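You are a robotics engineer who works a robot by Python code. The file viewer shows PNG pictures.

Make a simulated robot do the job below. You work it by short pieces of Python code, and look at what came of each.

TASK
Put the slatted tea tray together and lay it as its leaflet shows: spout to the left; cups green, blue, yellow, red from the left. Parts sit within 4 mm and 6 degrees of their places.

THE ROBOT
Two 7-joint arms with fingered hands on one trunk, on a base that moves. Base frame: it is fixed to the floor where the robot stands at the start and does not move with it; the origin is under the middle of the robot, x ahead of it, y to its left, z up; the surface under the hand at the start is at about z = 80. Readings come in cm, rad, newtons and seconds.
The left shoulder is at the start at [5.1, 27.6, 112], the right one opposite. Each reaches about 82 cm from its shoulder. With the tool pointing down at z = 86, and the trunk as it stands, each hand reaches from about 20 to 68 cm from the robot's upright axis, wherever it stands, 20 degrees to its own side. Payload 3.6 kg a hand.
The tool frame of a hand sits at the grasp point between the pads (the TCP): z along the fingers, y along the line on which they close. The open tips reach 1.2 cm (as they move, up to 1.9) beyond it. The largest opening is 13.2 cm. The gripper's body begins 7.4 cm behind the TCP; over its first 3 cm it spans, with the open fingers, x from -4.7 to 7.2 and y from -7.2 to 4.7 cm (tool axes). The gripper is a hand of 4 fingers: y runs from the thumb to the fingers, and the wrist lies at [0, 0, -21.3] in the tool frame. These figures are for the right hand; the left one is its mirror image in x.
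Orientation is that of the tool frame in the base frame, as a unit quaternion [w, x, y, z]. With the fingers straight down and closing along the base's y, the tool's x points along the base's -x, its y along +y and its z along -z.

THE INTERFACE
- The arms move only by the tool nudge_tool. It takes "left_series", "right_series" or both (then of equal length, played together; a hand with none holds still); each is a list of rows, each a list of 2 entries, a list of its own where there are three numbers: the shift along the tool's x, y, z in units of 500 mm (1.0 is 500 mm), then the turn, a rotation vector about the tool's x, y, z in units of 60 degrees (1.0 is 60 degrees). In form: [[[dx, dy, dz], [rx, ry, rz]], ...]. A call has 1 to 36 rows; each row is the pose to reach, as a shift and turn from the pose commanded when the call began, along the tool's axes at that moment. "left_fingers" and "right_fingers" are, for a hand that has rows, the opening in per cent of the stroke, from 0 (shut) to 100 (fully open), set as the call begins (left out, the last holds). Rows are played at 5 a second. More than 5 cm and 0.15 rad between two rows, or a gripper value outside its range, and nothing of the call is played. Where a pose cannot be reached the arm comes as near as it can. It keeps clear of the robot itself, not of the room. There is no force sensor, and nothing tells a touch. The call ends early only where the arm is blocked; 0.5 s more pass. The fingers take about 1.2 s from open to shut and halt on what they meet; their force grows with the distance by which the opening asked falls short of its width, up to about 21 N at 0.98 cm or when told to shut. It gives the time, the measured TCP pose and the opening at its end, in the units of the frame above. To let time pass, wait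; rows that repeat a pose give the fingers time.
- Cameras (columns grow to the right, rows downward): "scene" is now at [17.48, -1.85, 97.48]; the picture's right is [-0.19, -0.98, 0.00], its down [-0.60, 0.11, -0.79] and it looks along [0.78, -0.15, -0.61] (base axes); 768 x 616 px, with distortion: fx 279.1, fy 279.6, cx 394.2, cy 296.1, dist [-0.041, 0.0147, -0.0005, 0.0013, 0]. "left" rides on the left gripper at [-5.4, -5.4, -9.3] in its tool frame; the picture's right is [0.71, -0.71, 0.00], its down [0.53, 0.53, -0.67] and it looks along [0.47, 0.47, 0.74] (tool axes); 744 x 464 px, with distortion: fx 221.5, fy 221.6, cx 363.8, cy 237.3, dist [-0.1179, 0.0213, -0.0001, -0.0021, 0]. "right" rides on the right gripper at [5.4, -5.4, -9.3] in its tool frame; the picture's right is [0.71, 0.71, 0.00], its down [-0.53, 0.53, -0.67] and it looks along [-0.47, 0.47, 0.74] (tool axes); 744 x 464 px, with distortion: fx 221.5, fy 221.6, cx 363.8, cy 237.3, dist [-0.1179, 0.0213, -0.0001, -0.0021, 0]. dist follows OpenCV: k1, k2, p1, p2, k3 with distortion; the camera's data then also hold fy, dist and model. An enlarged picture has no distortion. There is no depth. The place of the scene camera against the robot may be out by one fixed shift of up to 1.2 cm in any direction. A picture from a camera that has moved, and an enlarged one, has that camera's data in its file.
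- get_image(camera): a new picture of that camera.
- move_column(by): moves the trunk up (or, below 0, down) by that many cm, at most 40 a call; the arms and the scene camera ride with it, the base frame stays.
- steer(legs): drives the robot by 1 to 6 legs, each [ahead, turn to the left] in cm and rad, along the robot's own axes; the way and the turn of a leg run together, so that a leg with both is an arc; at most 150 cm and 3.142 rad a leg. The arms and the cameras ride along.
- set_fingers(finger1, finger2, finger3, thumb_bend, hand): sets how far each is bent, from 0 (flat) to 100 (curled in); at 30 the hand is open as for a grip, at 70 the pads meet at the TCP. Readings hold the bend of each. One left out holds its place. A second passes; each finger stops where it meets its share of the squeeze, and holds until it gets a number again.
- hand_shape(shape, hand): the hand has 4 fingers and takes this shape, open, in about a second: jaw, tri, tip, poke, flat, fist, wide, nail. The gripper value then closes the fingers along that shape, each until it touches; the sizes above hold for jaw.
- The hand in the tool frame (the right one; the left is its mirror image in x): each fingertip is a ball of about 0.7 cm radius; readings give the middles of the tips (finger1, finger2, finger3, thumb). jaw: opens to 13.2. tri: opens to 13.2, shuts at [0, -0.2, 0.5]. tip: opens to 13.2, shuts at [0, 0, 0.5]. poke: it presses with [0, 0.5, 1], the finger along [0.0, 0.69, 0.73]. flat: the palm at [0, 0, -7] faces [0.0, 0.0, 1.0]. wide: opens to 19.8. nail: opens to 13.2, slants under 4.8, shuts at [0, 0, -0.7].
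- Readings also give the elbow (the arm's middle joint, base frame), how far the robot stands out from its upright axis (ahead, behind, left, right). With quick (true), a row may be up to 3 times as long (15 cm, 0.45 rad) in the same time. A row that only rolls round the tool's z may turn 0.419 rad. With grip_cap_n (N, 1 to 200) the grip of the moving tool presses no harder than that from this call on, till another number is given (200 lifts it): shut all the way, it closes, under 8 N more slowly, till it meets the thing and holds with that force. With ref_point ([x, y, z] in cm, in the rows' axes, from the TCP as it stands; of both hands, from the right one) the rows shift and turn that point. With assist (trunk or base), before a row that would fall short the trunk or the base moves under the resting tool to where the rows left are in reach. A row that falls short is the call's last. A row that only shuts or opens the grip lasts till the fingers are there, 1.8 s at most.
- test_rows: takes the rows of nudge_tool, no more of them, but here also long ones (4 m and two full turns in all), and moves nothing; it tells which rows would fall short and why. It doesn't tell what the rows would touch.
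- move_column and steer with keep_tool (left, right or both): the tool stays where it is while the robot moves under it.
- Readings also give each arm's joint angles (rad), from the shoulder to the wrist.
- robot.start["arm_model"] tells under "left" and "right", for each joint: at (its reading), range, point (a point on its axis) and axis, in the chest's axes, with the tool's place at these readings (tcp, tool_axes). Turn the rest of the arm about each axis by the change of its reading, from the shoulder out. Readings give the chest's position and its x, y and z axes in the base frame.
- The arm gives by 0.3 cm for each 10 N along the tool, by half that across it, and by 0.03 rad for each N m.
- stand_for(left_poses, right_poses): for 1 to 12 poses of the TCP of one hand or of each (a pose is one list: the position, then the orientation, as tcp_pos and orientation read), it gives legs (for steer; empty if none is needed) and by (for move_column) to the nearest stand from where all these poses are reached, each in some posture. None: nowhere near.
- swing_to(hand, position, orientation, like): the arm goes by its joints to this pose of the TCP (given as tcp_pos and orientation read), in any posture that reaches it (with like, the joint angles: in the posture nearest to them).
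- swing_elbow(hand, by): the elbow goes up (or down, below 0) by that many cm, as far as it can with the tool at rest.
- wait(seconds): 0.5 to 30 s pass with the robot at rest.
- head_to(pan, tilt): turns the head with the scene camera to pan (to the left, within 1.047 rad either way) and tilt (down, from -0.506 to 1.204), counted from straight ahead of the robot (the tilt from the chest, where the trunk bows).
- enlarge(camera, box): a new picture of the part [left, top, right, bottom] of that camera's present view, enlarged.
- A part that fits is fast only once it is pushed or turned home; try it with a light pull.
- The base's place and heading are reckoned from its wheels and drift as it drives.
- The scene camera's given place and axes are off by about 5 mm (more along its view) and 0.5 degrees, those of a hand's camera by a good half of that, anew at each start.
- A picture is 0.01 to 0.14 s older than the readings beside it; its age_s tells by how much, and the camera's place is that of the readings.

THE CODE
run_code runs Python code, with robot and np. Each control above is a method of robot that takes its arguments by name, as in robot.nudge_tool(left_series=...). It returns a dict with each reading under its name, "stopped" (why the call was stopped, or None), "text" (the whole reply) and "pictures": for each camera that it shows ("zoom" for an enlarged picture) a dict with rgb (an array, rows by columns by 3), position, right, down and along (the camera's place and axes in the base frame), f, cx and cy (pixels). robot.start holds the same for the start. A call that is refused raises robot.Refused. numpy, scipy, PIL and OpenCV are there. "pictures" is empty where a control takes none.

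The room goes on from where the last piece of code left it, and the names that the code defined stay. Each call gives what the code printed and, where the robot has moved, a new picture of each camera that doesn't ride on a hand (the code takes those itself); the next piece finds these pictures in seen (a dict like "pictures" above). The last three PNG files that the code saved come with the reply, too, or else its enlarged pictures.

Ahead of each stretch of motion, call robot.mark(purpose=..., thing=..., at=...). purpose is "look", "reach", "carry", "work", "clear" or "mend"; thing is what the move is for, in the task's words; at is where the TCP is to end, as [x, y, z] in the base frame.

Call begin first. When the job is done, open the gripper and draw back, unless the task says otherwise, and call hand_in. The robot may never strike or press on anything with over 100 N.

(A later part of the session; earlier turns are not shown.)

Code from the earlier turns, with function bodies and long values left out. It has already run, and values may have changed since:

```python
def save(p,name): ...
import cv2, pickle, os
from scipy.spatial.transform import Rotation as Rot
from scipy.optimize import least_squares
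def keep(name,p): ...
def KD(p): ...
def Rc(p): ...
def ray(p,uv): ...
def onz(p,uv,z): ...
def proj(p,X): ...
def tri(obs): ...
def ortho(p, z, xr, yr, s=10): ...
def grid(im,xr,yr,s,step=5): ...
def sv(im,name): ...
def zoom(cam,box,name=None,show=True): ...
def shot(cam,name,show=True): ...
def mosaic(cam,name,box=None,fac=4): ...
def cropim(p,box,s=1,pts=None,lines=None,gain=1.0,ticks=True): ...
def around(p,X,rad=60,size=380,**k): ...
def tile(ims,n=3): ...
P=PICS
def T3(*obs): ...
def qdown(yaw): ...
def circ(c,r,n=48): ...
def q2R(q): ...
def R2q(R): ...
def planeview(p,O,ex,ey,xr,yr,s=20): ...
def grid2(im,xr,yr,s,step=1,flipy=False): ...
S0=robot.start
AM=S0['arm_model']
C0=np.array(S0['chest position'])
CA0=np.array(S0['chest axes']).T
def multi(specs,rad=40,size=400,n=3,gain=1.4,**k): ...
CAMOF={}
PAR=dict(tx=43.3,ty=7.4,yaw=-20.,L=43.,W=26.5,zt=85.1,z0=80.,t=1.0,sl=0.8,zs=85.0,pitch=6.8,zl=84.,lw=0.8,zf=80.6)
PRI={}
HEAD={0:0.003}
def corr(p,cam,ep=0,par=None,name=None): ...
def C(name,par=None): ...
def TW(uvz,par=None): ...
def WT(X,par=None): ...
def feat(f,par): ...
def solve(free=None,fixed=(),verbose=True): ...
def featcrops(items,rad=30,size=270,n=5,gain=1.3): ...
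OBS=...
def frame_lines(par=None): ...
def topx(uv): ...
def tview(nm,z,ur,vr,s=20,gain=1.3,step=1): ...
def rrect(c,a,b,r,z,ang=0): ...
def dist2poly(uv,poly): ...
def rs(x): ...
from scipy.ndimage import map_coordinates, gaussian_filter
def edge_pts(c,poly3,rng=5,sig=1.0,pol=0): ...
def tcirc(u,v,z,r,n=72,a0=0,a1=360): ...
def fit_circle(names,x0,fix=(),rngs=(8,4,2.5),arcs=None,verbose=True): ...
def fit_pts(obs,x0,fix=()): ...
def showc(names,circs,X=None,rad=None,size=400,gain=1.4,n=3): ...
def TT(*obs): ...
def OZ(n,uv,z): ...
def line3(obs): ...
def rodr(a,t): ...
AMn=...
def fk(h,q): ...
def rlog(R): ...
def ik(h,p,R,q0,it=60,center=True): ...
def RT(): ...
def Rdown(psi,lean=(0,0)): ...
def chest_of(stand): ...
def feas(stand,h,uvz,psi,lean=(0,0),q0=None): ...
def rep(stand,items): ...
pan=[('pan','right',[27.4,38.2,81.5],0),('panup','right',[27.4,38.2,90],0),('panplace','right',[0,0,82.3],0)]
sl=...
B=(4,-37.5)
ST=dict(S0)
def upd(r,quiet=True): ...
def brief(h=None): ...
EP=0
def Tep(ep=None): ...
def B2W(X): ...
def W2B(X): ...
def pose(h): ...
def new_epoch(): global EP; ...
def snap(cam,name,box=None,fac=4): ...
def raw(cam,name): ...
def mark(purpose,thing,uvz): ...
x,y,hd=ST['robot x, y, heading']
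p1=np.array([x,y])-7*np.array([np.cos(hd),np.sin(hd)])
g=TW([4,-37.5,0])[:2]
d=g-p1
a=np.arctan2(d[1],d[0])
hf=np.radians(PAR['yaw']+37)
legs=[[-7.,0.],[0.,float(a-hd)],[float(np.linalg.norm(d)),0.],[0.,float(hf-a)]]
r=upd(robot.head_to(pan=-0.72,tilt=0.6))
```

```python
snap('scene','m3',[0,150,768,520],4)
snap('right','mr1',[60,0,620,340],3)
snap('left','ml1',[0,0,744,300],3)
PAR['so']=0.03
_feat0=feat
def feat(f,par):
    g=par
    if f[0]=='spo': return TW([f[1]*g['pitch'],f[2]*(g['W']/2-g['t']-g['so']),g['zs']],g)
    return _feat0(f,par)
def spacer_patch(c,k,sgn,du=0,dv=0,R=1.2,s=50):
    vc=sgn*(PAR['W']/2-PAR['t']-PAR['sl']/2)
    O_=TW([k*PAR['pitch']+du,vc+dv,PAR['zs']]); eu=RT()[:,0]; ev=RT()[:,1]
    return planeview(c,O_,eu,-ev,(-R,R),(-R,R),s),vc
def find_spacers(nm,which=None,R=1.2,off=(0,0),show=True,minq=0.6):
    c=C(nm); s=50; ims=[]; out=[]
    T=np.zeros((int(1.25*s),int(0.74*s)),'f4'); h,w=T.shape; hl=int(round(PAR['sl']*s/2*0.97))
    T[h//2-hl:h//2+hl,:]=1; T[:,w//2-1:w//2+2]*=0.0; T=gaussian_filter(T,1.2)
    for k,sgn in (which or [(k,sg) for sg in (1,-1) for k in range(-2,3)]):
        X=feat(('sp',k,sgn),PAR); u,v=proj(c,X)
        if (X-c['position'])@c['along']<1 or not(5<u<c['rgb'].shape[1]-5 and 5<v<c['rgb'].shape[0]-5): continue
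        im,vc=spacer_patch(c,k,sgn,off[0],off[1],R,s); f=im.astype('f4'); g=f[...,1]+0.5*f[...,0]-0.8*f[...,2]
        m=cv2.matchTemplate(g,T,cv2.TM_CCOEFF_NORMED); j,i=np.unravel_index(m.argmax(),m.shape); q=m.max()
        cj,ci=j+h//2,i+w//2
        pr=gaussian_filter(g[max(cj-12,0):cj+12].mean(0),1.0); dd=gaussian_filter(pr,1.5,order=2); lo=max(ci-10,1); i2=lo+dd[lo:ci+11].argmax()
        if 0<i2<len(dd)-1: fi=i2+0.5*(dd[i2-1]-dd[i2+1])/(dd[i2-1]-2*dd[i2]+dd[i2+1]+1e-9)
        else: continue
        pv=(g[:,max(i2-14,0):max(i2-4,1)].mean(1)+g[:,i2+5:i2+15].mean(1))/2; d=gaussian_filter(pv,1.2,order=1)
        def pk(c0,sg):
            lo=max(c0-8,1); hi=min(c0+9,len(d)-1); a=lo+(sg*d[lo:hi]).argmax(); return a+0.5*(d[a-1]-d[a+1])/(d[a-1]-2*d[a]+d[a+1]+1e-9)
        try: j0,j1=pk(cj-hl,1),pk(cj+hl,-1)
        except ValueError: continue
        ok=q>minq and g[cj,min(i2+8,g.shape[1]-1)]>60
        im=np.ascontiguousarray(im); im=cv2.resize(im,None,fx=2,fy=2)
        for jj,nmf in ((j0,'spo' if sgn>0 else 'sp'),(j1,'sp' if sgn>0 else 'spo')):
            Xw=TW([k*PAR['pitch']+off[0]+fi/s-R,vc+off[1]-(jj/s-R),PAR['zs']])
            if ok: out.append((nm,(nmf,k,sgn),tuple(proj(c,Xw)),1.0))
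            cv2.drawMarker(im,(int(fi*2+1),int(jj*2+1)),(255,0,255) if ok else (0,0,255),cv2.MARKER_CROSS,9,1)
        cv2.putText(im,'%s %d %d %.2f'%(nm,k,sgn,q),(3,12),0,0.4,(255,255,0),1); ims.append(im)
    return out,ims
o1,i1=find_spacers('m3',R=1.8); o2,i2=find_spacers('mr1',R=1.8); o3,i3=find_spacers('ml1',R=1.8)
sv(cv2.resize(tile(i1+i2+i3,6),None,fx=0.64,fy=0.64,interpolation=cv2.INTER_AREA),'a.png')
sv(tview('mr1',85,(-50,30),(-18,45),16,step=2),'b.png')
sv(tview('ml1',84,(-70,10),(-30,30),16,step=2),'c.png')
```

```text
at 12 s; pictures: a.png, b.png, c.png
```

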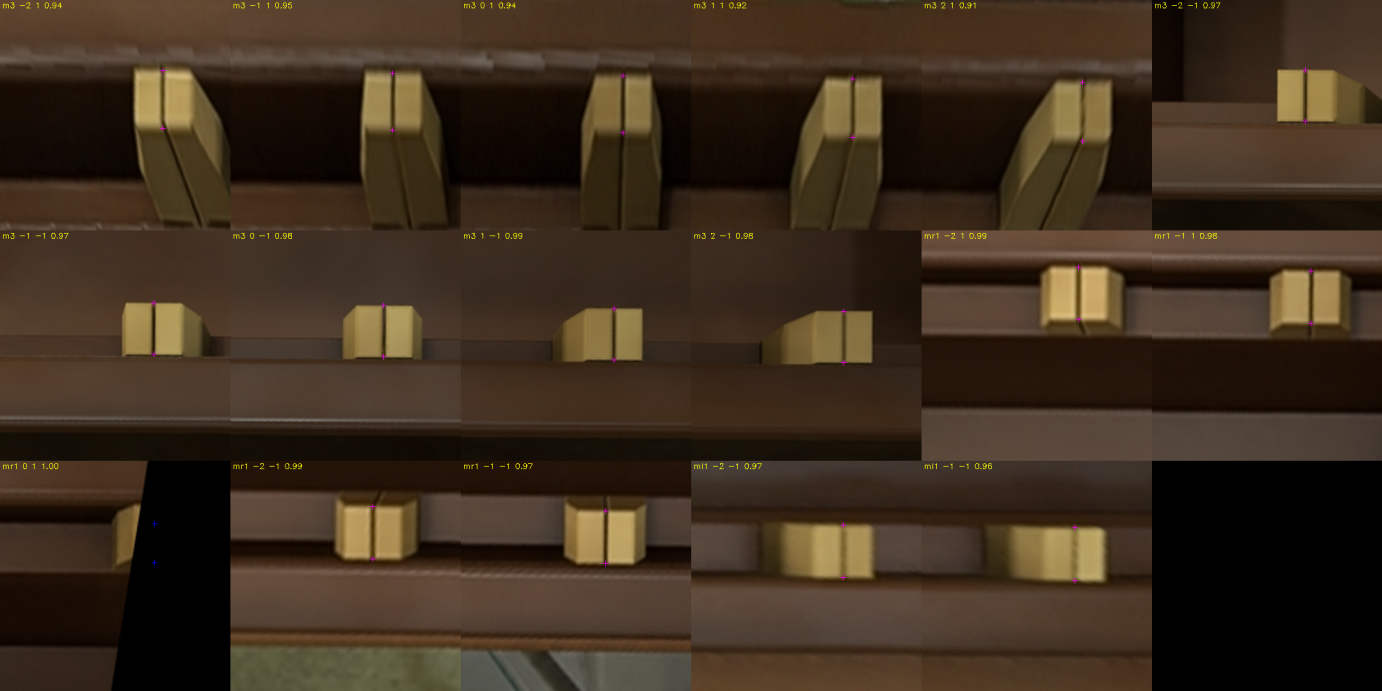

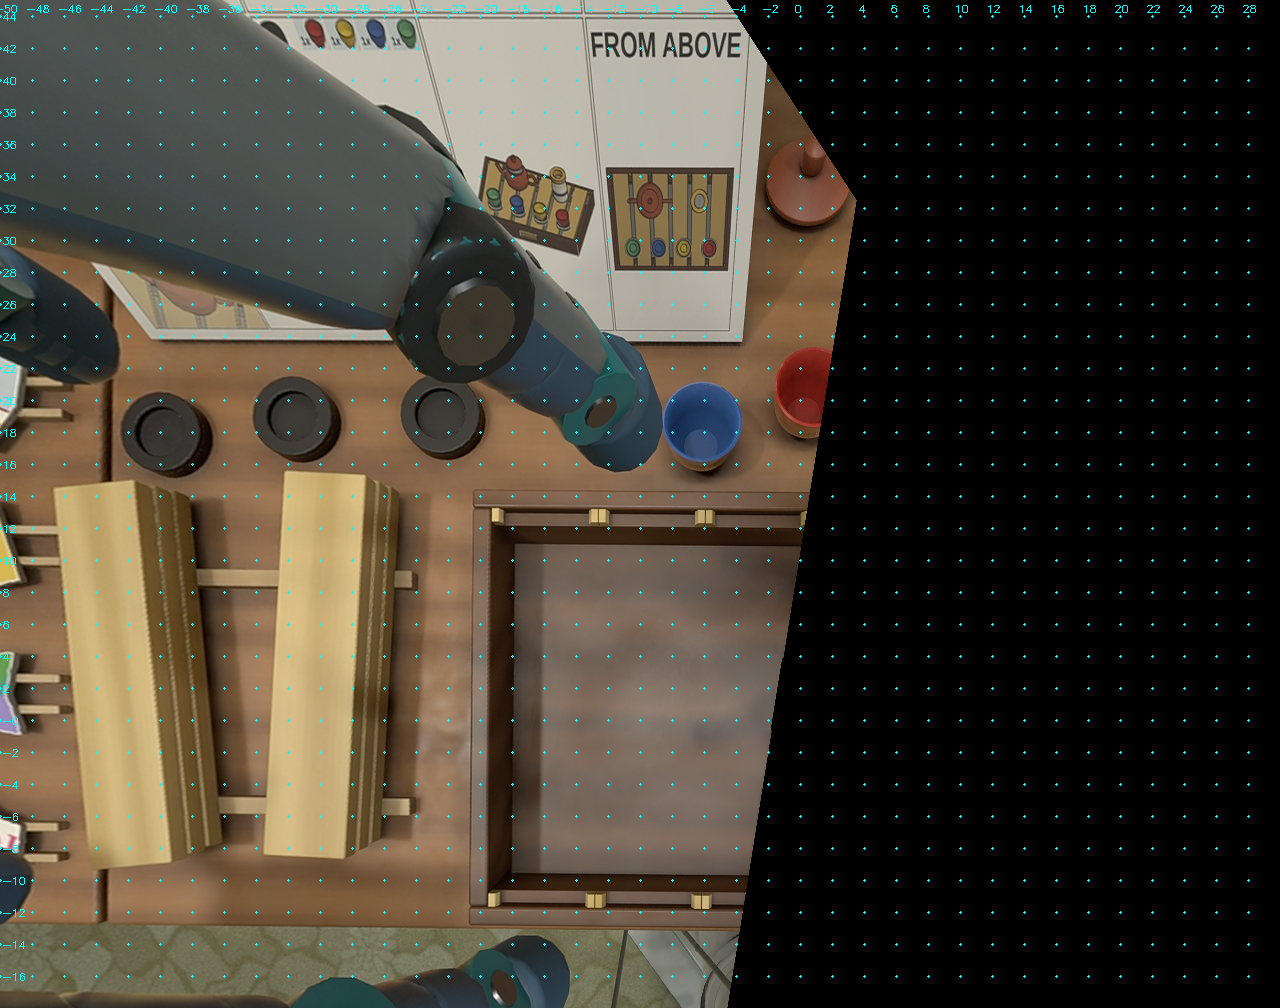

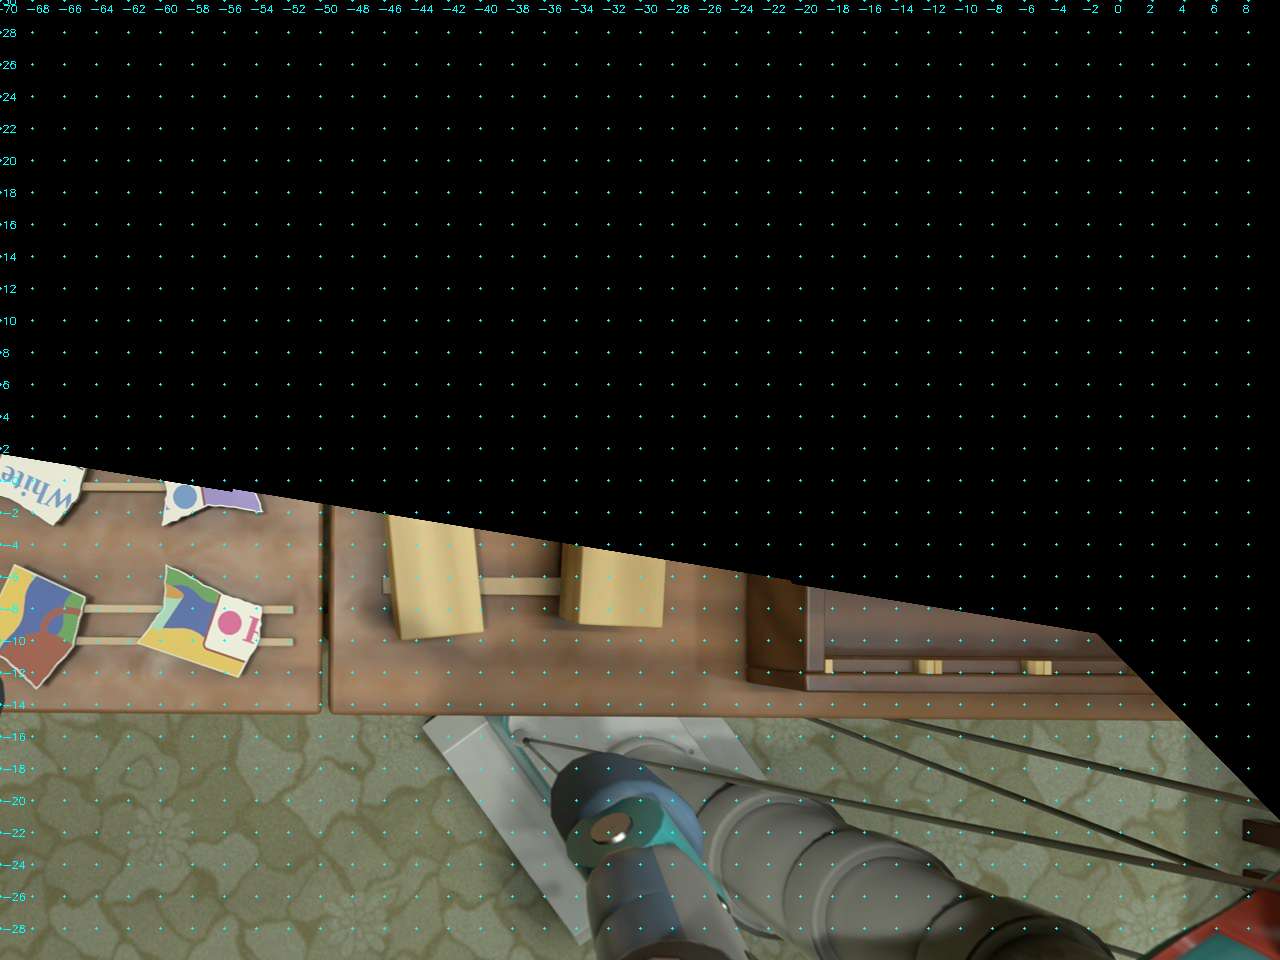

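```python
OBS=[o for o in OBS if o[1][0]!='sp']
for n in ['m1','m2','mr0','ml0']:
    o,i=find_spacers(n,minq=0.88); OBS+=[(a,b,c,1.5) for a,b,c,d in o]; print(n,len(o))
OBS+=[(a,b,c,1.5) for a,b,c,d in o1+o2+o3]
OBS=[(a,b,c,d*(2 if b[0] in('top','bot','fl','in') else 1)) for a,b,c,d in OBS]
PRI['L']=(42,0.1); PRI['pitch']=(6.6,0.01); PRI['W']=(27,0.1); PRI['t']=(1.2,0.03)
solve(fixed=('zl',))
TIPP={}
def tip_pics(h,tag):
    p,R=pose(h); base=raw(h,'tmp'); ims=[]
    pb=np.array(ST[h+'_tcp_pos']); Rb=q2R(ST[h+'_orientation'])
    for i,t in enumerate(ST[h+'_fingertips']):
        u,v=proj(base,pb+Rb@t); z=zoom(h,[u-70,v-44,u+70,v+44])
        # camera in the tool frame
        q=dict(z); q['position']=Rb.T@(z['position']-pb)
        for k in('right','down','along'): q[k]=Rb.T@z[k]
        q['tip']=np.array(t); TIPP[(h,tag,i)]=q
        c=corr(q,h); d=c['tip']-c['position']; d/=np.linalg.norm(d); e1=np.cross(d,[0,0,1]); e1/=np.linalg.norm(e1); e2=np.cross(e1,d)
        a=np.linspace(0,2*np.pi,49); L=c['tip']+0.7*(np.cos(a)[:,None]*e1+np.sin(a)[:,None]*e2); u,v=proj(c,c['tip'])
        rad=190 if np.linalg.norm(c['tip']-c['position'])<13 else 110
        ims.append(cropim(c,[u-rad,v-rad,u+rad,v+rad],340/(2*rad),lines=[L],pts=[c['tip']],gain=1.5))
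    print(h,np.round(q['position'],3),Rc(q).round(4).tolist())
    return ims
sv(tile(tip_pics('right','a')+tip_pics('left','a'),4),'a.png')
```

```text
m1 8
m2 18
mr0 12
ml0 8
cost 64.39218374683486 n 95
tx=43.42(0.17), ty=7.36(0.16), yaw=-20.44(0.17), L=41.99(0.07), W=26.96(0.07), zt=85.38(0.18), z0=80.47(0.31), t=1.19(0.03), sl=0.80(0.04), zs=85.33(0.17), pitch=6.61(0.01), lw=0.77(0.16), zf=81.06(0.24), scene_px=0.07(0.04), scene_rx=0.29(0.03), scene_py=-0.05(0.30), scene_ry=-0.45(0.15), scene_pz=-0.16(0.21), scene_rz=0.13(0.10), left_px=0.16(0.16), left_rx=0.23(0.23), left_py=0.08(0.17), left_ry=0.02(0.17), left_pz=-0.03(0.17), left_rz=-0.12(0.15), right_px=-0.08(0.17), right_rx=0.32(0.14), right_py=0.02(0.15), right_ry=-0.04(0.19), right_pz=0.13(0.17), right_rz=0.11(0.19), sh_x=0.11(0.18), sh_y=0.46(0.19), sh_z=0.14(0.37), e1_x=-0.13(0.10), e1_y=0.50(0.06), e1_a=0.52(0.04), so=-0.01(0.04)
  big ('m1', ('sp', 2, -1), (np.float64(421.3055390102604), np.float64(1286.7490356381895))) [0.9 4.8]
  big ('m1', ('spo', 2, -1), (np.float64(388.0515038238), np.float64(1363.7368968855915))) [0.5 6.5]
  big ('mr0', ('sp', 2, -1), (np.float64(1640.2322233998414), np.float64(352.2231158552161))) [-5.6  0.9]
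  big ('mr0', ('spo', 2, -1), (np.float64(1662.8029751022252), np.float64(341.2940320532431))) [-5.8  1. ]
  big ('mr1', ('spo', -2, 1), (np.float64(824.4926593611391), np.float64(472.4379872524881))) [ 3.2 -0.3]
  big ('mr1', ('sp', -2, 1), (np.float64(842.383987555234), np.float64(469.0881227813117))) [ 3.1 -0.1]
  big ('mr1', ('spo', -1, 1), (np.float64(747.8791965095546), np.float64(272.058779667722))) [3.1 0.1]
  big ('mr1', ('sp', -1, 1), (np.float64(768.6777505792961), np.float64(267.40182766127566))) [3.1 0.3]
right [ 5.407 -5.333 -9.32 ] [[0.7059, 0.7083, -0.0005], [-0.5276, 0.5254, -0.6675], [-0.4725, 0.4715, 0.7446]]
left [-5.435 -5.422 -9.143] [[0.706, -0.7082, 0.0], [0.526, 0.5244, -0.6696], [0.4742, 0.4727, 0.7428]]
at 12 s; pictures: a.png
```

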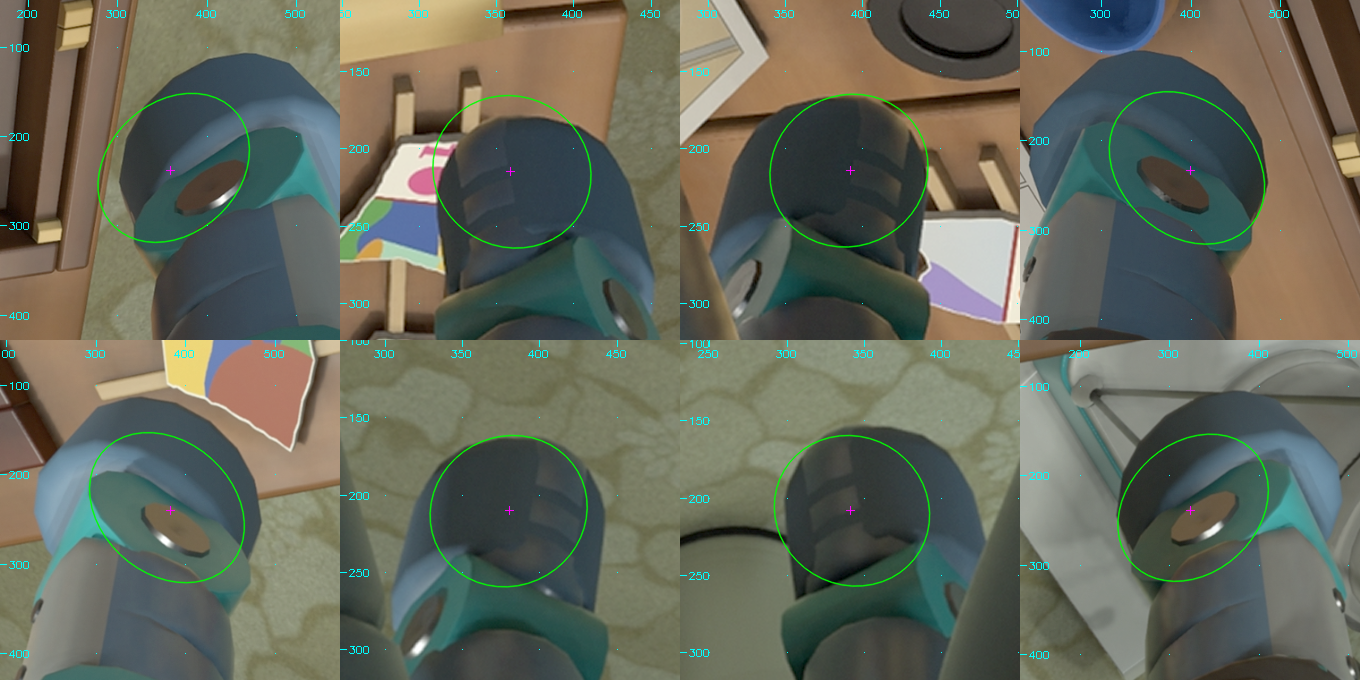

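```python
r=robot.get_image(camera='left'); print(r.keys())
print(P['mr1']['position'],r['pictures']['left']['position'],P['ml1']['position'],P['m3']['position'])
_corr0=corr
def C(name,par=None):
    par=par or PAR; q=_corr0(P[name],*CAMOF[name],par=par); b=name.replace('_raw','')
    if 'P%s_x'%b in par:
        q['position']=q['position']+[par['P%s_%s'%(b,k)] for k in 'xyz']
        R=Rc(q)@Rot.from_rotvec(np.radians([par['P%s_%s'%(b,k)] for k in 'abc'])).as_matrix().T; q['right'],q['down'],q['along']=R
    return q
def nuis(b,sp=0.05,sr=0.06):
    for k in 'xyz': PAR.setdefault('P%s_%s'%(b,k),0.); PRI['P%s_%s'%(b,k)]=(0,sp)
    for k in 'abc': PAR.setdefault('P%s_%s'%(b,k),0.); PRI['P%s_%s'%(b,k)]=(0,sr)
for b in set(o[0] for o in OBS): nuis(b)
solve(fixed=('zl',))
for b in set(o[0] for o in OBS): print(b,np.round([PAR['P%s_%s'%(b,k)] for k in 'xyzabc'],2))
# joint discs on the near fingers, seen on the plane of the finger's side
ims=[]
for h,sg in(('right',1),('left',-1)):
    base=raw(h,'tmp'); pb=np.array(ST[h+'_tcp_pos']); Rb=q2R(ST[h+'_orientation'])
    m=mosaic(h,'tmpm',[180,80,550,260],4)
    q=dict(m); q['position']=np.array([5.4*sg,-5.4,-9.3]); a=np.sqrt(.5)
    q['right']=np.array([a,a*sg,0]); q['along']=np.array([-.4722*sg,.4722,.7443]); q['down']=np.cross(q['along'],q['right']); P['tool_'+h]=q
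    ims.append(grid2(planeview(q,[0,-0.75,0],[sg,0,0],[0,0,1],(5,9),(-5.5,1.5),85),(5,9),(-5.5,1.5),85,0.5))
    ims.append(grid2(planeview(q,[0.75*sg,0,0],[0,-1,0],[0,0,1],(5,9),(-5.5,1.5),85),(5,9),(-5.5,1.5),85,0.5))
sv(tile(ims,4),'a.png')
```

```text
dict_keys(['stopped', 'text', 'taken', 'pictures'])
[ 45.83  14.16 117.38] [ 54.02  58.2  122.73] [ 54.02  58.2  122.73] [24.42 14.75 98.02]
cost 16.53211978543232 n 95
tx=43.39(0.18), ty=7.29(0.17), yaw=-20.55(0.18), L=41.99(0.07), W=26.93(0.07), zt=85.38(0.18), z0=80.30(0.31), t=1.19(0.03), sl=0.78(0.04), zs=85.35(0.17), pitch=6.61(0.01), lw=0.73(0.16), zf=81.05(0.24), scene_px=0.11(0.07), scene_rx=0.30(0.05), scene_py=-0.08(0.31), scene_ry=-0.53(0.16), scene_pz=-0.14(0.21), scene_rz=0.04(0.11), left_px=0.15(0.17), left_rx=0.12(0.22), left_py=0.10(0.17), left_ry=0.02(0.18), left_pz=-0.04(0.17), left_rz=-0.18(0.17), right_px=-0.09(0.17), right_rx=0.21(0.15), right_py=-0.01(0.16), right_ry=-0.04(0.19), right_pz=0.16(0.17), right_rz=0.22(0.20), sh_x=0.04(0.19), sh_y=0.45(0.20), sh_z=0.15(0.37), e1_x=-0.15(0.11), e1_y=0.53(0.08), e1_a=0.48(0.07), so=-0.03(0.04)
m2 [ 0.    0.   -0.   -0.01 -0.   -0.01]
ml0 [-0.01 -0.    0.01 -0.    0.01 -0.01]
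mr0 [ 0.07 -0.01 -0.   -0.01 -0.07 -0.  ]
ml1 [ 0. -0. -0.  0. -0. -0.]
mr1 [-0.06  0.   -0.01  0.    0.05  0.01]
m1 [-0.06  0.02 -0.    0.    0.01  0.01]
m3 [ 0.06  0.    0.    0.   -0.   -0.01]
at 12 s; pictures: a.png
```

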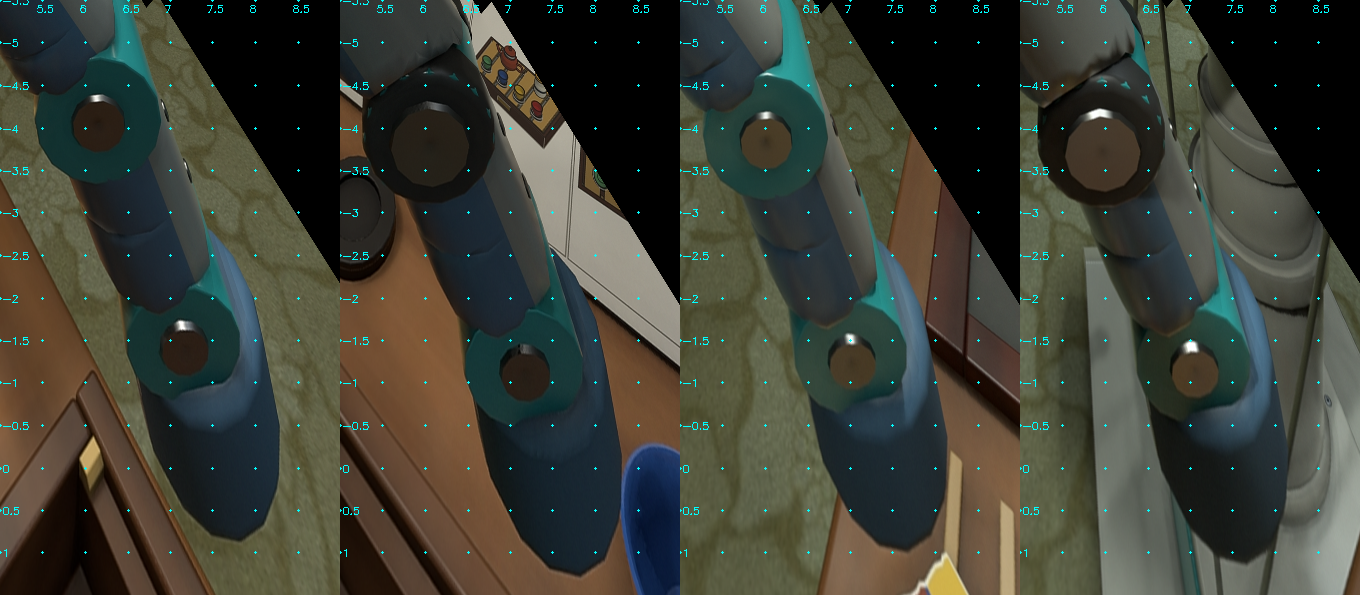

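```python
from scipy.spatial.transform import Slerp
def plan(p0,R0,wps,vmax=4.4,rmax=0.135,acc=1.3,v0=1.2,v1=0.7,blend=5.0,n=None):
    """wps: [(pos_world,R or None[,blend])]; rounded corners, eased ends; returns poses per row"""
    pts=[np.array(p0,float)]+[np.array(w[0],float) for w in wps]
    seg=[np.linalg.norm(pts[i+1]-pts[i]) for i in range(len(wps))]; cum=np.r_[0,np.cumsum(np.maximum(seg,1e-3))]
    ks=[0]+[i+1 for i,w in enumerate(wps) if w[1] is not None]; Rs=[R0]+[w[1] for w in wps if w[1] is not None]
    if ks[-1]!=len(wps): ks.append(len(wps)); Rs.append(Rs[-1])
    S=np.linspace(0,cum[-1],900); X=np.stack([np.interp(S,cum,[p[k] for p in pts]) for k in range(3)],1)
    for i in range(1,len(pts)-1):
        b=wps[i-1][2] if len(wps[i-1])>2 else blend
        b1=min(b,seg[i-1]*(0.5 if i>1 else 0.9)); b2=min(b,seg[i]*(0.5 if i<len(pts)-2 else 0.9))
        if min(b1,b2)<1e-3: continue
        A=pts[i]+(pts[i-1]-pts[i])*b1/seg[i-1]; Cc=pts[i]+(pts[i+1]-pts[i])*b2/seg[i]
        m=(S>cum[i]-b1)&(S<cum[i]+b2); t=((S[m]-cum[i]+b1)/(b1+b2))[:,None]; X[m]=(1-t)**2*A+2*t*(1-t)*pts[i]+t**2*Cc
    Rr_=Slerp(cum[ks],Rot.from_matrix(np.array(Rs)))(S.clip(0,cum[-1]))
    dp=np.linalg.norm(np.diff(X,axis=0),axis=1); dr=(Rr_[:-1].inv()*Rr_[1:]).magnitude()
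    dl=np.maximum(dp,dr*vmax/rmax); l=np.r_[0,np.cumsum(dl)]; lm=(l[1:]+l[:-1])/2
    v=np.minimum(vmax,np.minimum(np.sqrt(v0**2+2*acc*lm),np.sqrt(v1**2+2*acc*0.6*(l[-1]-lm))))
    cost=np.r_[0,np.cumsum(dl/v+1e-9)]; N=n or max(int(np.ceil(cost[-1]-1e-3)),1)
    Sk=np.interp(np.arange(1,N+1)/N*cost[-1],cost,S)
    Xk=np.stack([np.interp(Sk,S,X[:,k]) for k in range(3)],1); Rk=Slerp(S,Rr_)(Sk.clip(0,S[-1])).as_matrix()
    return list(zip(Xk,Rk))
def torows(p0,R0,poses):
    rows=[]; prev=np.zeros(3)
    for p,R in poses:
        rv=Rot.from_matrix(R0.T@R).as_rotvec(); a=np.linalg.norm(rv)
        if a>1e-6:
            alt=rv*(1-2*np.pi/a)
            if np.linalg.norm(alt-prev)<np.linalg.norm(rv-prev): rv=alt
        prev=rv
        rows.append([[float(x) for x in R0.T@(p-p0)/50],[float(x) for x in rv/np.radians(60)]])
    return rows
def W(uvz,psi=None,lean=(0,0),b=None):
    w=(TW(uvz),None if psi is None else Rdown(psi,lean)); return w+(b,) if b is not None else w
LOG=[]
def go(h,wps,fingers=None,test=False,cap=None,hold=0,show=True,**k):
    p0,R0=pose(h); poses=plan(p0,R0,wps,**k); rows=torows(p0,R0,poses); rows+= [rows[-1]]*hold
    if test:
        r=robot.test_rows(**{h+'_series':rows}); print(len(rows),'rows:',r['text']); return r
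    kw={h+'_series':rows}
    if fingers is not None: kw[h+'_fingers']=float(fingers)
    if cap is not None: kw['grip_cap_n']=cap
    r=upd(robot.nudge_tool(**kw)); LOG.append((h,poses[-1],dict(ST)))
    if show: print(len(rows),'rows; miss',np.round(RT().T@(pose(h)[0]-poses[-1][0]),2)); brief(h)
    return r
def rel(h,duvz,dpsi=0,fingers=None,n=None,cap=None,hold=0,drot=None,show=True,**k):
    """move relative to the commanded pose, in tray axes"""
    p0,R0=pose(h); rv=np.radians([0,0,dpsi]) if drot is None else np.radians(drot)
    R1=Rot.from_rotvec(RT()@rv).as_matrix()@R0
    return go(h,[(p0+RT()@np.array(duvz,float),R1)],fingers=fingers,n=n,cap=cap,hold=hold,show=show,**k)
def tips(h):
    t=np.array(ST[h+'_fingertips']); print('  tips',t.tolist(),'bend',ST[h+'_bend']); return t
wp=[W([27.4,38.2,95],0)]
go('right',wp,test=True)
mark('reach','drip pan',[27.4,38.2,81.5])
r=upd(robot.hand_shape(shape='wide',hand='right')); tips('right'); print(ST['right_grip_width'])
go('right',wp,fingers=76); tips('right')
m=snap('right','mr2',[0,0,744,340],3)
sv(tview('mr2',82.5,(-8,48),(14,54),24,step=2),'a.png')
```

```text
17 rows: every row is in reach
right fingertips at the last pose, as now bent (base frame): [[62.5, -29.9, 94.7], [71.8, -25.7, 94.7], [75.9, -35.0, 94.7], [66.6, -39.3, 94.7]]
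  tips [[10.37, 0.05, -1.68], [-0.01, 10.44, -1.69], [-10.41, 0.0, -1.67], [0.03, -10.41, -1.81]] bend [0.0, 0.0, 0.0, 2.0]
19.34
17 rows; miss [0.09 0.03 0.32]
t 17.3 base [7.86, 17.28, 0.268] chest z 109.61
  right uvz [27.49 38.23 95.32] psi 0.06 lean [ 0.04 -0.23] w 14.81 elbow [ 37.  11. 115.] q [1.23, 1.51, -1.155, 1.028, 1.724, -1.6, -1.129]
  tips [[8.21, 0.0, -0.09], [-0.02, 8.19, 0.06], [-8.21, 0.02, 0.06], [-0.02, -8.22, -0.03]] bend [21.0, 21.0, 21.0, 17.0]
at 17 s; pictures: scene, a.png
```

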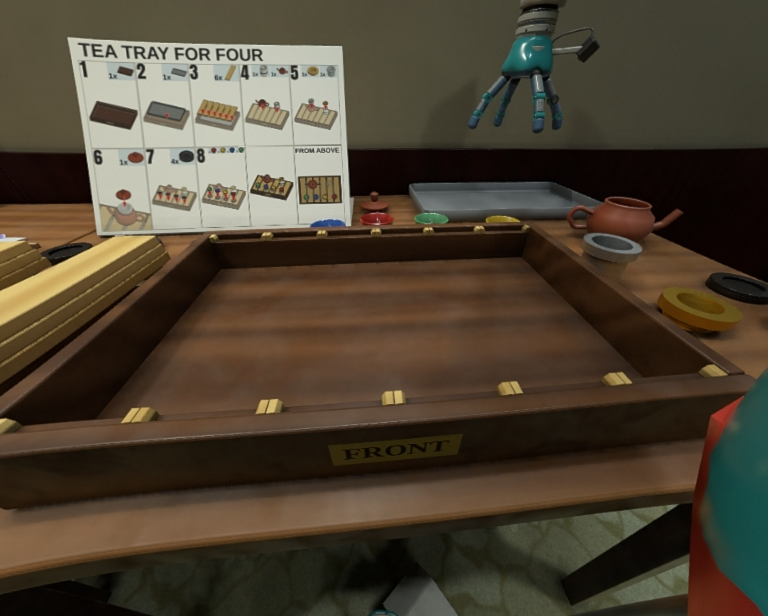

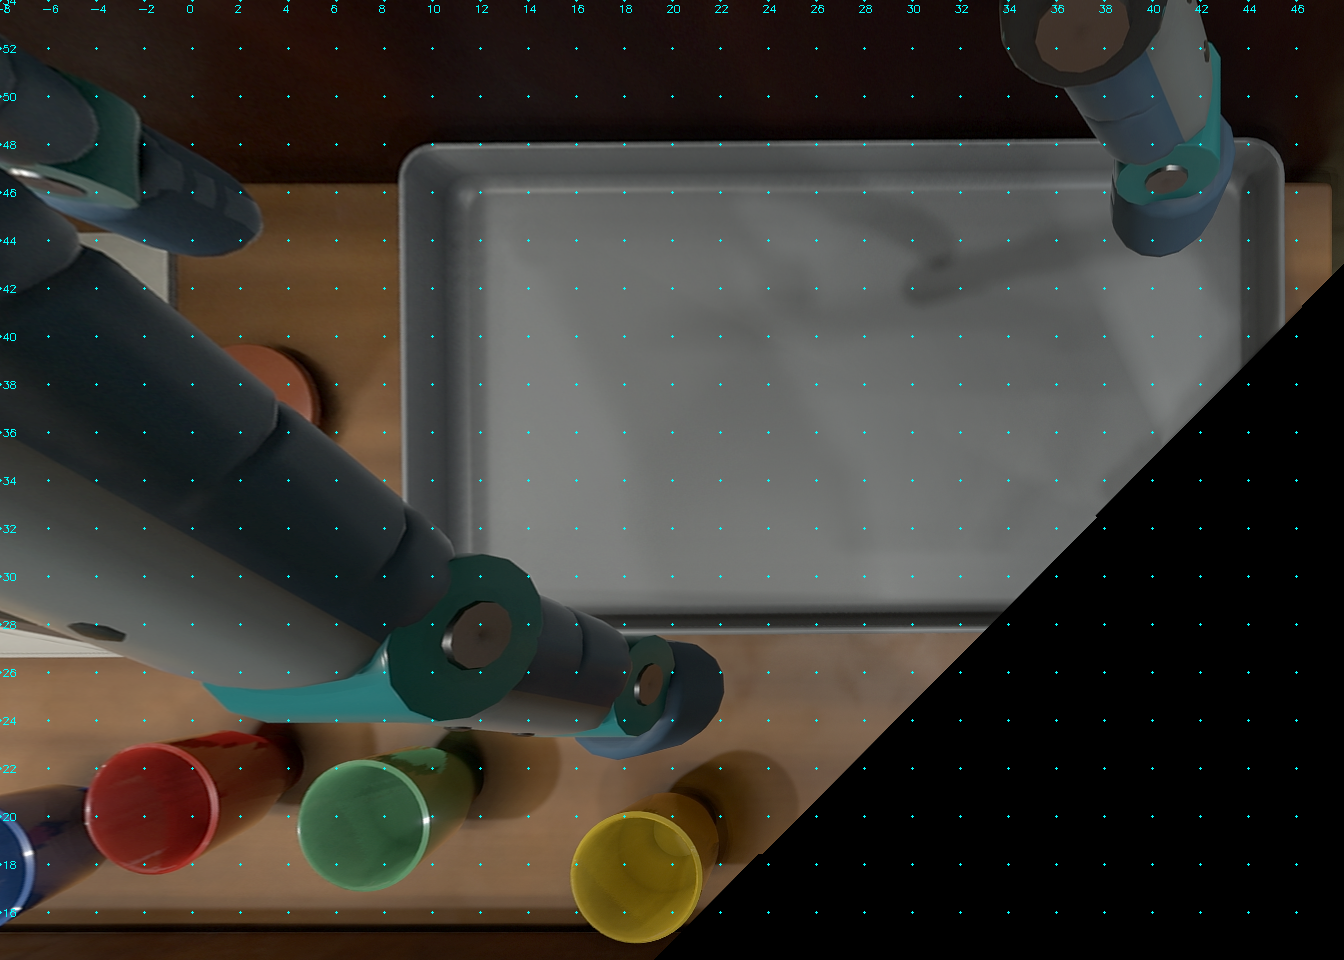

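```python
nuis('mr2')
def cam_tcp(h,nm=None):
    p=P[nm] if nm else raw(h,'tmp'); sg=1 if h=='right' else -1; a=np.sqrt(.5)
    rt=np.array([a,a*sg,0]); al=np.array([-.4722*sg,.4722,.7443]); al/=np.linalg.norm(al); M=np.array([rt,np.cross(al,rt),al])
    U,_,Vt=np.linalg.svd(Rc(p).T@M); R=U@Vt
    return np.array(p['position'])-R@[5.4*sg,-5.4,-9.3],R
pc,Rcm=cam_tcp('right','mr2'); print(pc,ST['right_tcp_pos'],np.degrees(Rot.from_matrix(Rcm.T@q2R(ST['right_orientation'])).as_rotvec()))
def tie(key,names,x0,arcs=None,rngs=(6,3,2),sig=1.5,fixr=False):
    for n in names:
        x=fit_circle([n],x0,fix='zr' if fixr else 'z',rngs=rngs,arcs=arcs,verbose=False); print(key,n,np.round(x,2))
        X=TW(x[:3]); OBS.append((n,('pt',key),tuple(proj(C(n),X)),sig))
    for k,a in zip('xyz',X): PAR.setdefault(key+'_'+k,float(a))
ims=[]
for k,x0 in dict(red=[0.4,21.2,83.7,2.5],green=[8.7,20.4,83.7,2.5],yellow=[19.4,18.3,83.7,2.5],blue=[-6.7,18.7,83.7,2.5]).items():
    ims+=showc(['mr0','mr1','mr2','m1','m3'],[x0],size=250)
sv(tile(ims,5),'a.png')
```

```text
[ 69.328 -32.472  95.201] [69.35, -32.62, 95.32] [-0.016 -0.027 -0.023]
at 17 s; pictures: a.png
```

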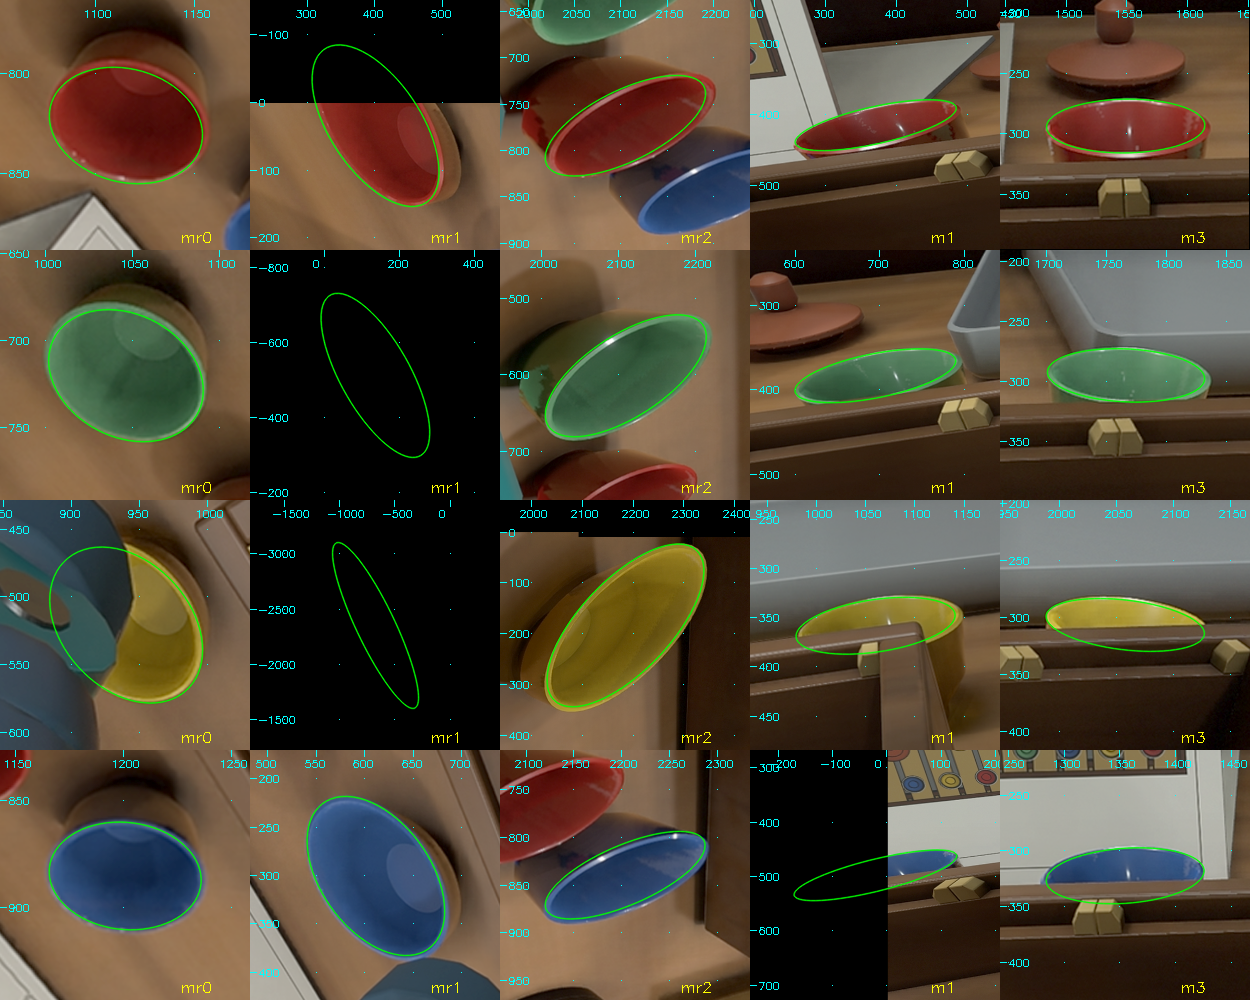

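```python
tie('red',['mr0','mr2','m1','m3'],[0.5,21.0,83.7,2.6],rngs=(5,3,2))
tie('green',['mr0','mr2','m1'],[8.75,20.35,83.7,2.6],rngs=(4,3,2))
tie('blue',['mr0','mr1'],[-6.7,18.7,83.7,2.6],rngs=(4,3,2))
solve(fixed=('zl',))
def densify(poly,step=0.5):
    d=np.r_[0,np.cumsum(np.linalg.norm(np.diff(poly,axis=0),axis=1))]; s=np.arange(0,d[-1],step)
    return np.stack([np.interp(s,d,poly[:,k]) for k in range(3)],1)
def fit_model(model,x0,names,free=None,rngs=(8,4,2),pol=0,step=0.5,verbose=True):
    """model(x)-> list of world polylines"""
    x=np.array(x0,float); fr=list(range(len(x))) if free is None else list(free); cs={n:(C(n) if isinstance(n,str) else n) for n in names}
    for rng in rngs:
        Ls=model(x); E=[]
        for n in names:
            for i,L in enumerate(Ls):
                Ld=densify(L,step); Ld=Ld[(Ld-cs[n]['position'])@cs[n]['along']>1]
                if len(Ld)<3: continue
                e=edge_pts(cs[n],Ld,rng,pol=pol)
                if e: E.append((n,i,np.array([a[1] for a in e])))
        def rs(y):
            z=x.copy(); z[fr]=y; Ls=model(z)
            out=[]
            for n,i,uv in E:
                Ld=densify(Ls[i],2.0) if len(Ls[i])<3 and False else Ls[i]
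                out.append(dist2poly(uv,proj(cs[n],Ld)))
            return np.concatenate(out)
        r=least_squares(rs,x[fr],loss='cauchy',f_scale=max(rng/4,0.7)); x[fr]=r.x
    if verbose: print(np.round(x,2),'inl %d/%d'%((np.abs(r.fun)<1).sum(),len(r.fun)))
    return x
panm=lambda x:[TW(rrect(x[:2],x[2],x[3],1.5,x[4],x[5]))]
x0=[27.2,37.95,18.35,10.2,82.6,0.4]
Ls=panm(x0)
sv(cropim(C('m3'),[1680,130,2700,330],1.38,lines=Ls,gain=1.4),'a.png')
sv(tview('mr2',82.6,(6,48),(25,51),33,step=1),'b.png')
sv(tview('mr0',82.6,(6,48),(25,51),33,step=1),'c.png')
```

```text
red mr0 [ 0.6  21.01 83.7   2.52]
red mr2 [ 0.21 21.01 83.7   2.6 ]
red m1 [ 0.56 20.87 83.7   2.59]
red m3 [ 0.46 20.92 83.7   2.59]
green mr0 [ 8.82 20.33 83.7   2.61]
green mr2 [ 8.54 20.35 83.7   2.6 ]
green m1 [ 8.85 20.27 83.7   2.6 ]
blue mr0 [-6.67 18.65 83.7   2.55]
blue mr1 [-6.78 18.65 83.7   2.58]
cost 17.609488305369897 n 104
tx=43.49(0.16), ty=7.28(0.16), yaw=-20.48(0.13), L=41.98(0.07), W=26.91(0.07), zt=85.40(0.19), z0=80.33(0.31), t=1.19(0.03), sl=0.78(0.04), zs=85.37(0.18), pitch=6.60(0.01), lw=0.73(0.16), zf=81.07(0.24), scene_px=0.09(0.06), scene_rx=0.30(0.05), scene_py=-0.08(0.31), scene_ry=-0.46(0.11), scene_pz=-0.15(0.21), scene_rz=0.08(0.09), left_px=0.12(0.16), left_rx=0.08(0.22), left_py=0.08(0.17), left_ry=-0.02(0.16), left_pz=-0.06(0.17), left_rz=-0.12(0.14), right_px=-0.11(0.16), right_rx=0.24(0.14), right_py=0.02(0.15), right_ry=0.02(0.18), right_pz=0.21(0.17), right_rz=0.35(0.12), sh_x=0.17(0.16), sh_y=0.40(0.14), sh_z=0.15(0.37), e1_x=-0.18(0.08), e1_y=0.48(0.07), e1_a=0.47(0.07), so=-0.03(0.04), red_x=63.01(0.19), red_y=-0.53(0.18), red_z=83.67(0.18), green_x=59.48(0.18), green_y=-8.09(0.18), green_z=83.69(0.18), blue_x=63.37(0.20), blue_y=7.08(0.19), blue_z=83.63(0.24)
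at 17 s; pictures: a.png, b.png, c.png
```

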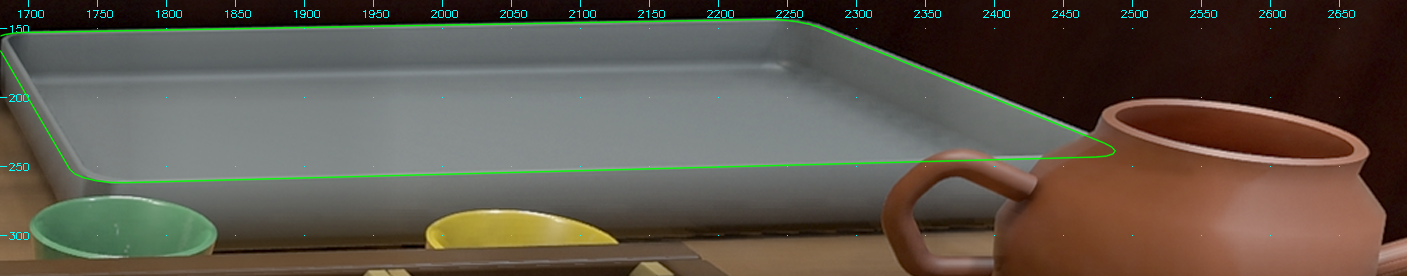

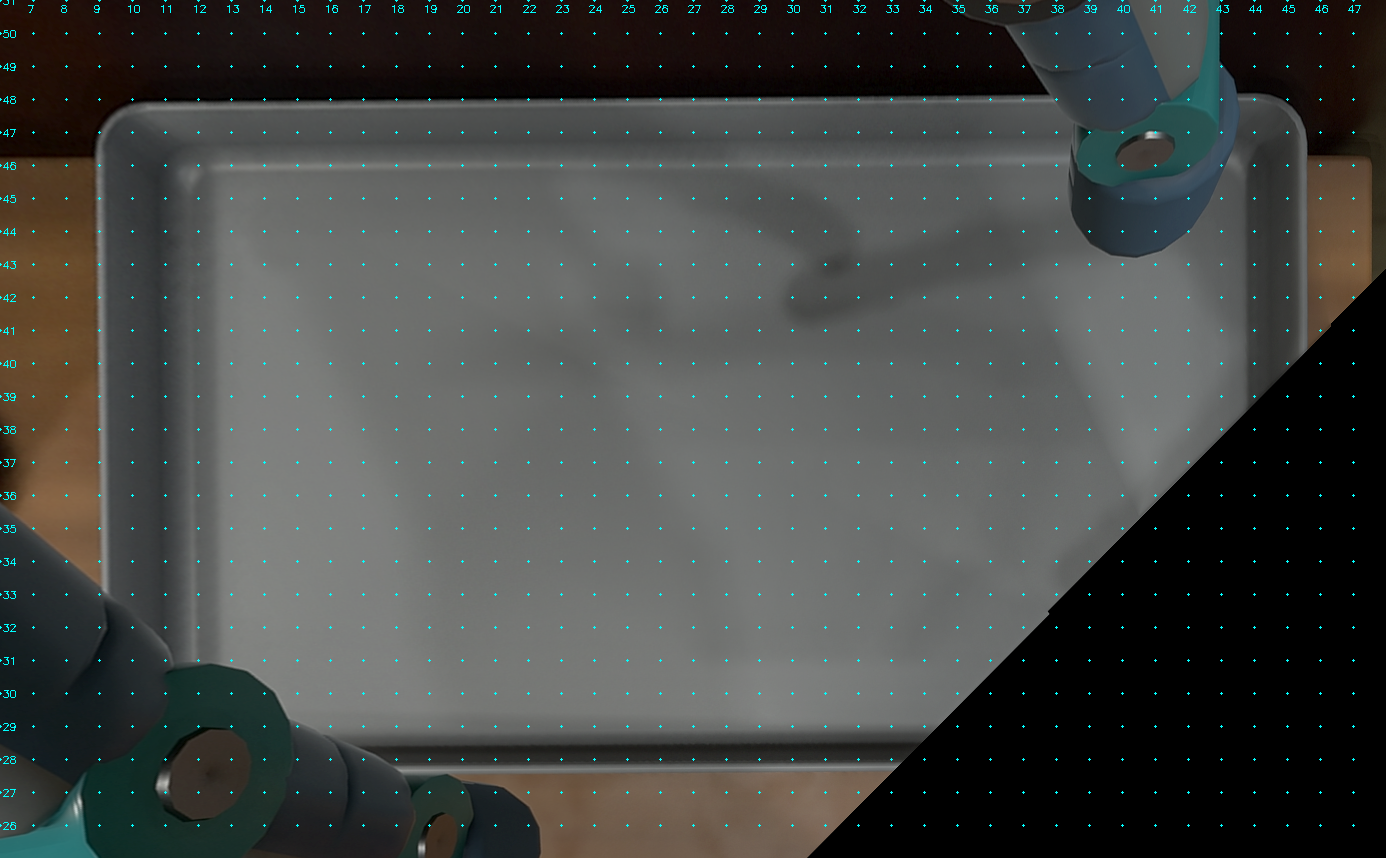

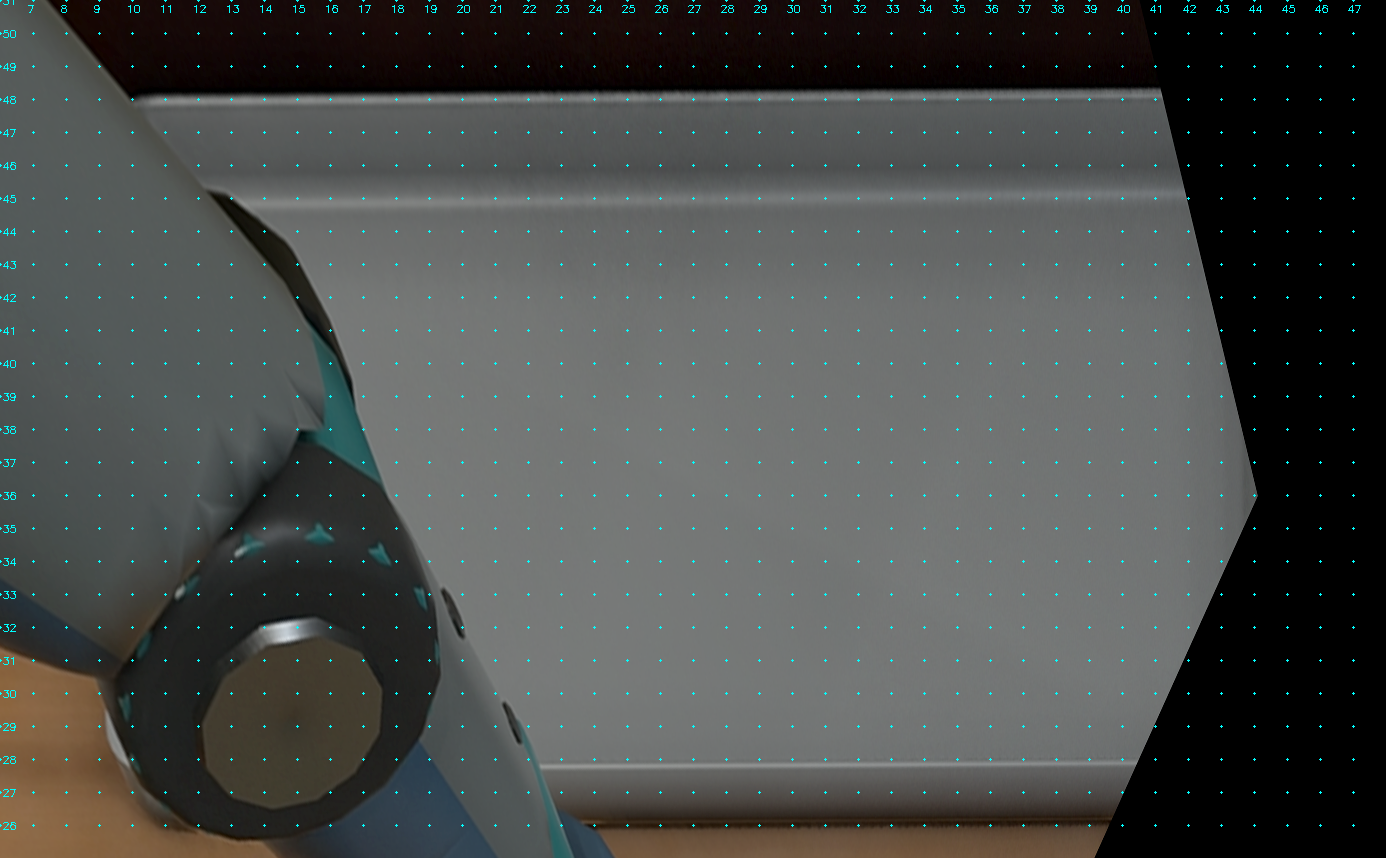

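```python
CT={}; DIFFS={'left':[],'right':[]}
def refresh(h):
    pc,Rcm=cam_tcp(h); CT[h]=(ST['t'],pc,Rcm); DIFFS[h].append(Rcm.T@(pc-ST[h+'_tcp_pos']))
def pose(h):
    if h not in CT or CT[h][0]!=ST['t']: refresh(h)
    _,pc,Rcm=CT[h]; Rr_=q2R(ST[h+'_orientation'])
    Rm=Rot.from_matrix(np.array([Rcm,Rr_])).mean().as_matrix()
    return B2W(0.6*pc+0.4*np.array(ST[h+'_tcp_pos'])),Tep()[0]@Rm
brief('right')
go('right',[W([27.27,37.85,81.1],0.45)],fingers=82.5,v1=0.4); tips('right')
print(DIFFS)
z=zoom('scene',[420,130,620,260],'z1')
raw('right','r3'); save(P['r3'],'b.png')
```

```text
t 17.3 base [7.86, 17.28, 0.268] chest z 109.61
  right uvz [27.55 38.03 95.25] psi -0.04 lean [ 0.03 -0.21] w 14.81 elbow [ 37.  11. 115.] q [1.23, 1.51, -1.155, 1.028, 1.724, -1.6, -1.129]
7 rows; miss [-0.1   0.03  0.03]
t 19.1 base [7.86, 17.28, 0.268] chest z 109.61
  right uvz [27.17 37.88 81.13] psi 0.43 lean [-0.02  0.14] w 16.37 elbow [ 37.  11. 110.] q [0.998, 1.395, -1.211, 1.011, 1.754, -1.302, -1.134]
  tips [[8.9, 0.0, -0.52], [0.0, 8.89, -0.43], [-8.97, 0.05, -0.54], [0.03, -8.85, -0.52]] bend [15.0, 15.0, 15.0, 8.0]
{'left': [], 'right': [array([0.074, 0.131, 0.119]), array([ 0.095,  0.153, -0.086])]}
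at 19 s; pictures: scene, z1.png, b.png
```

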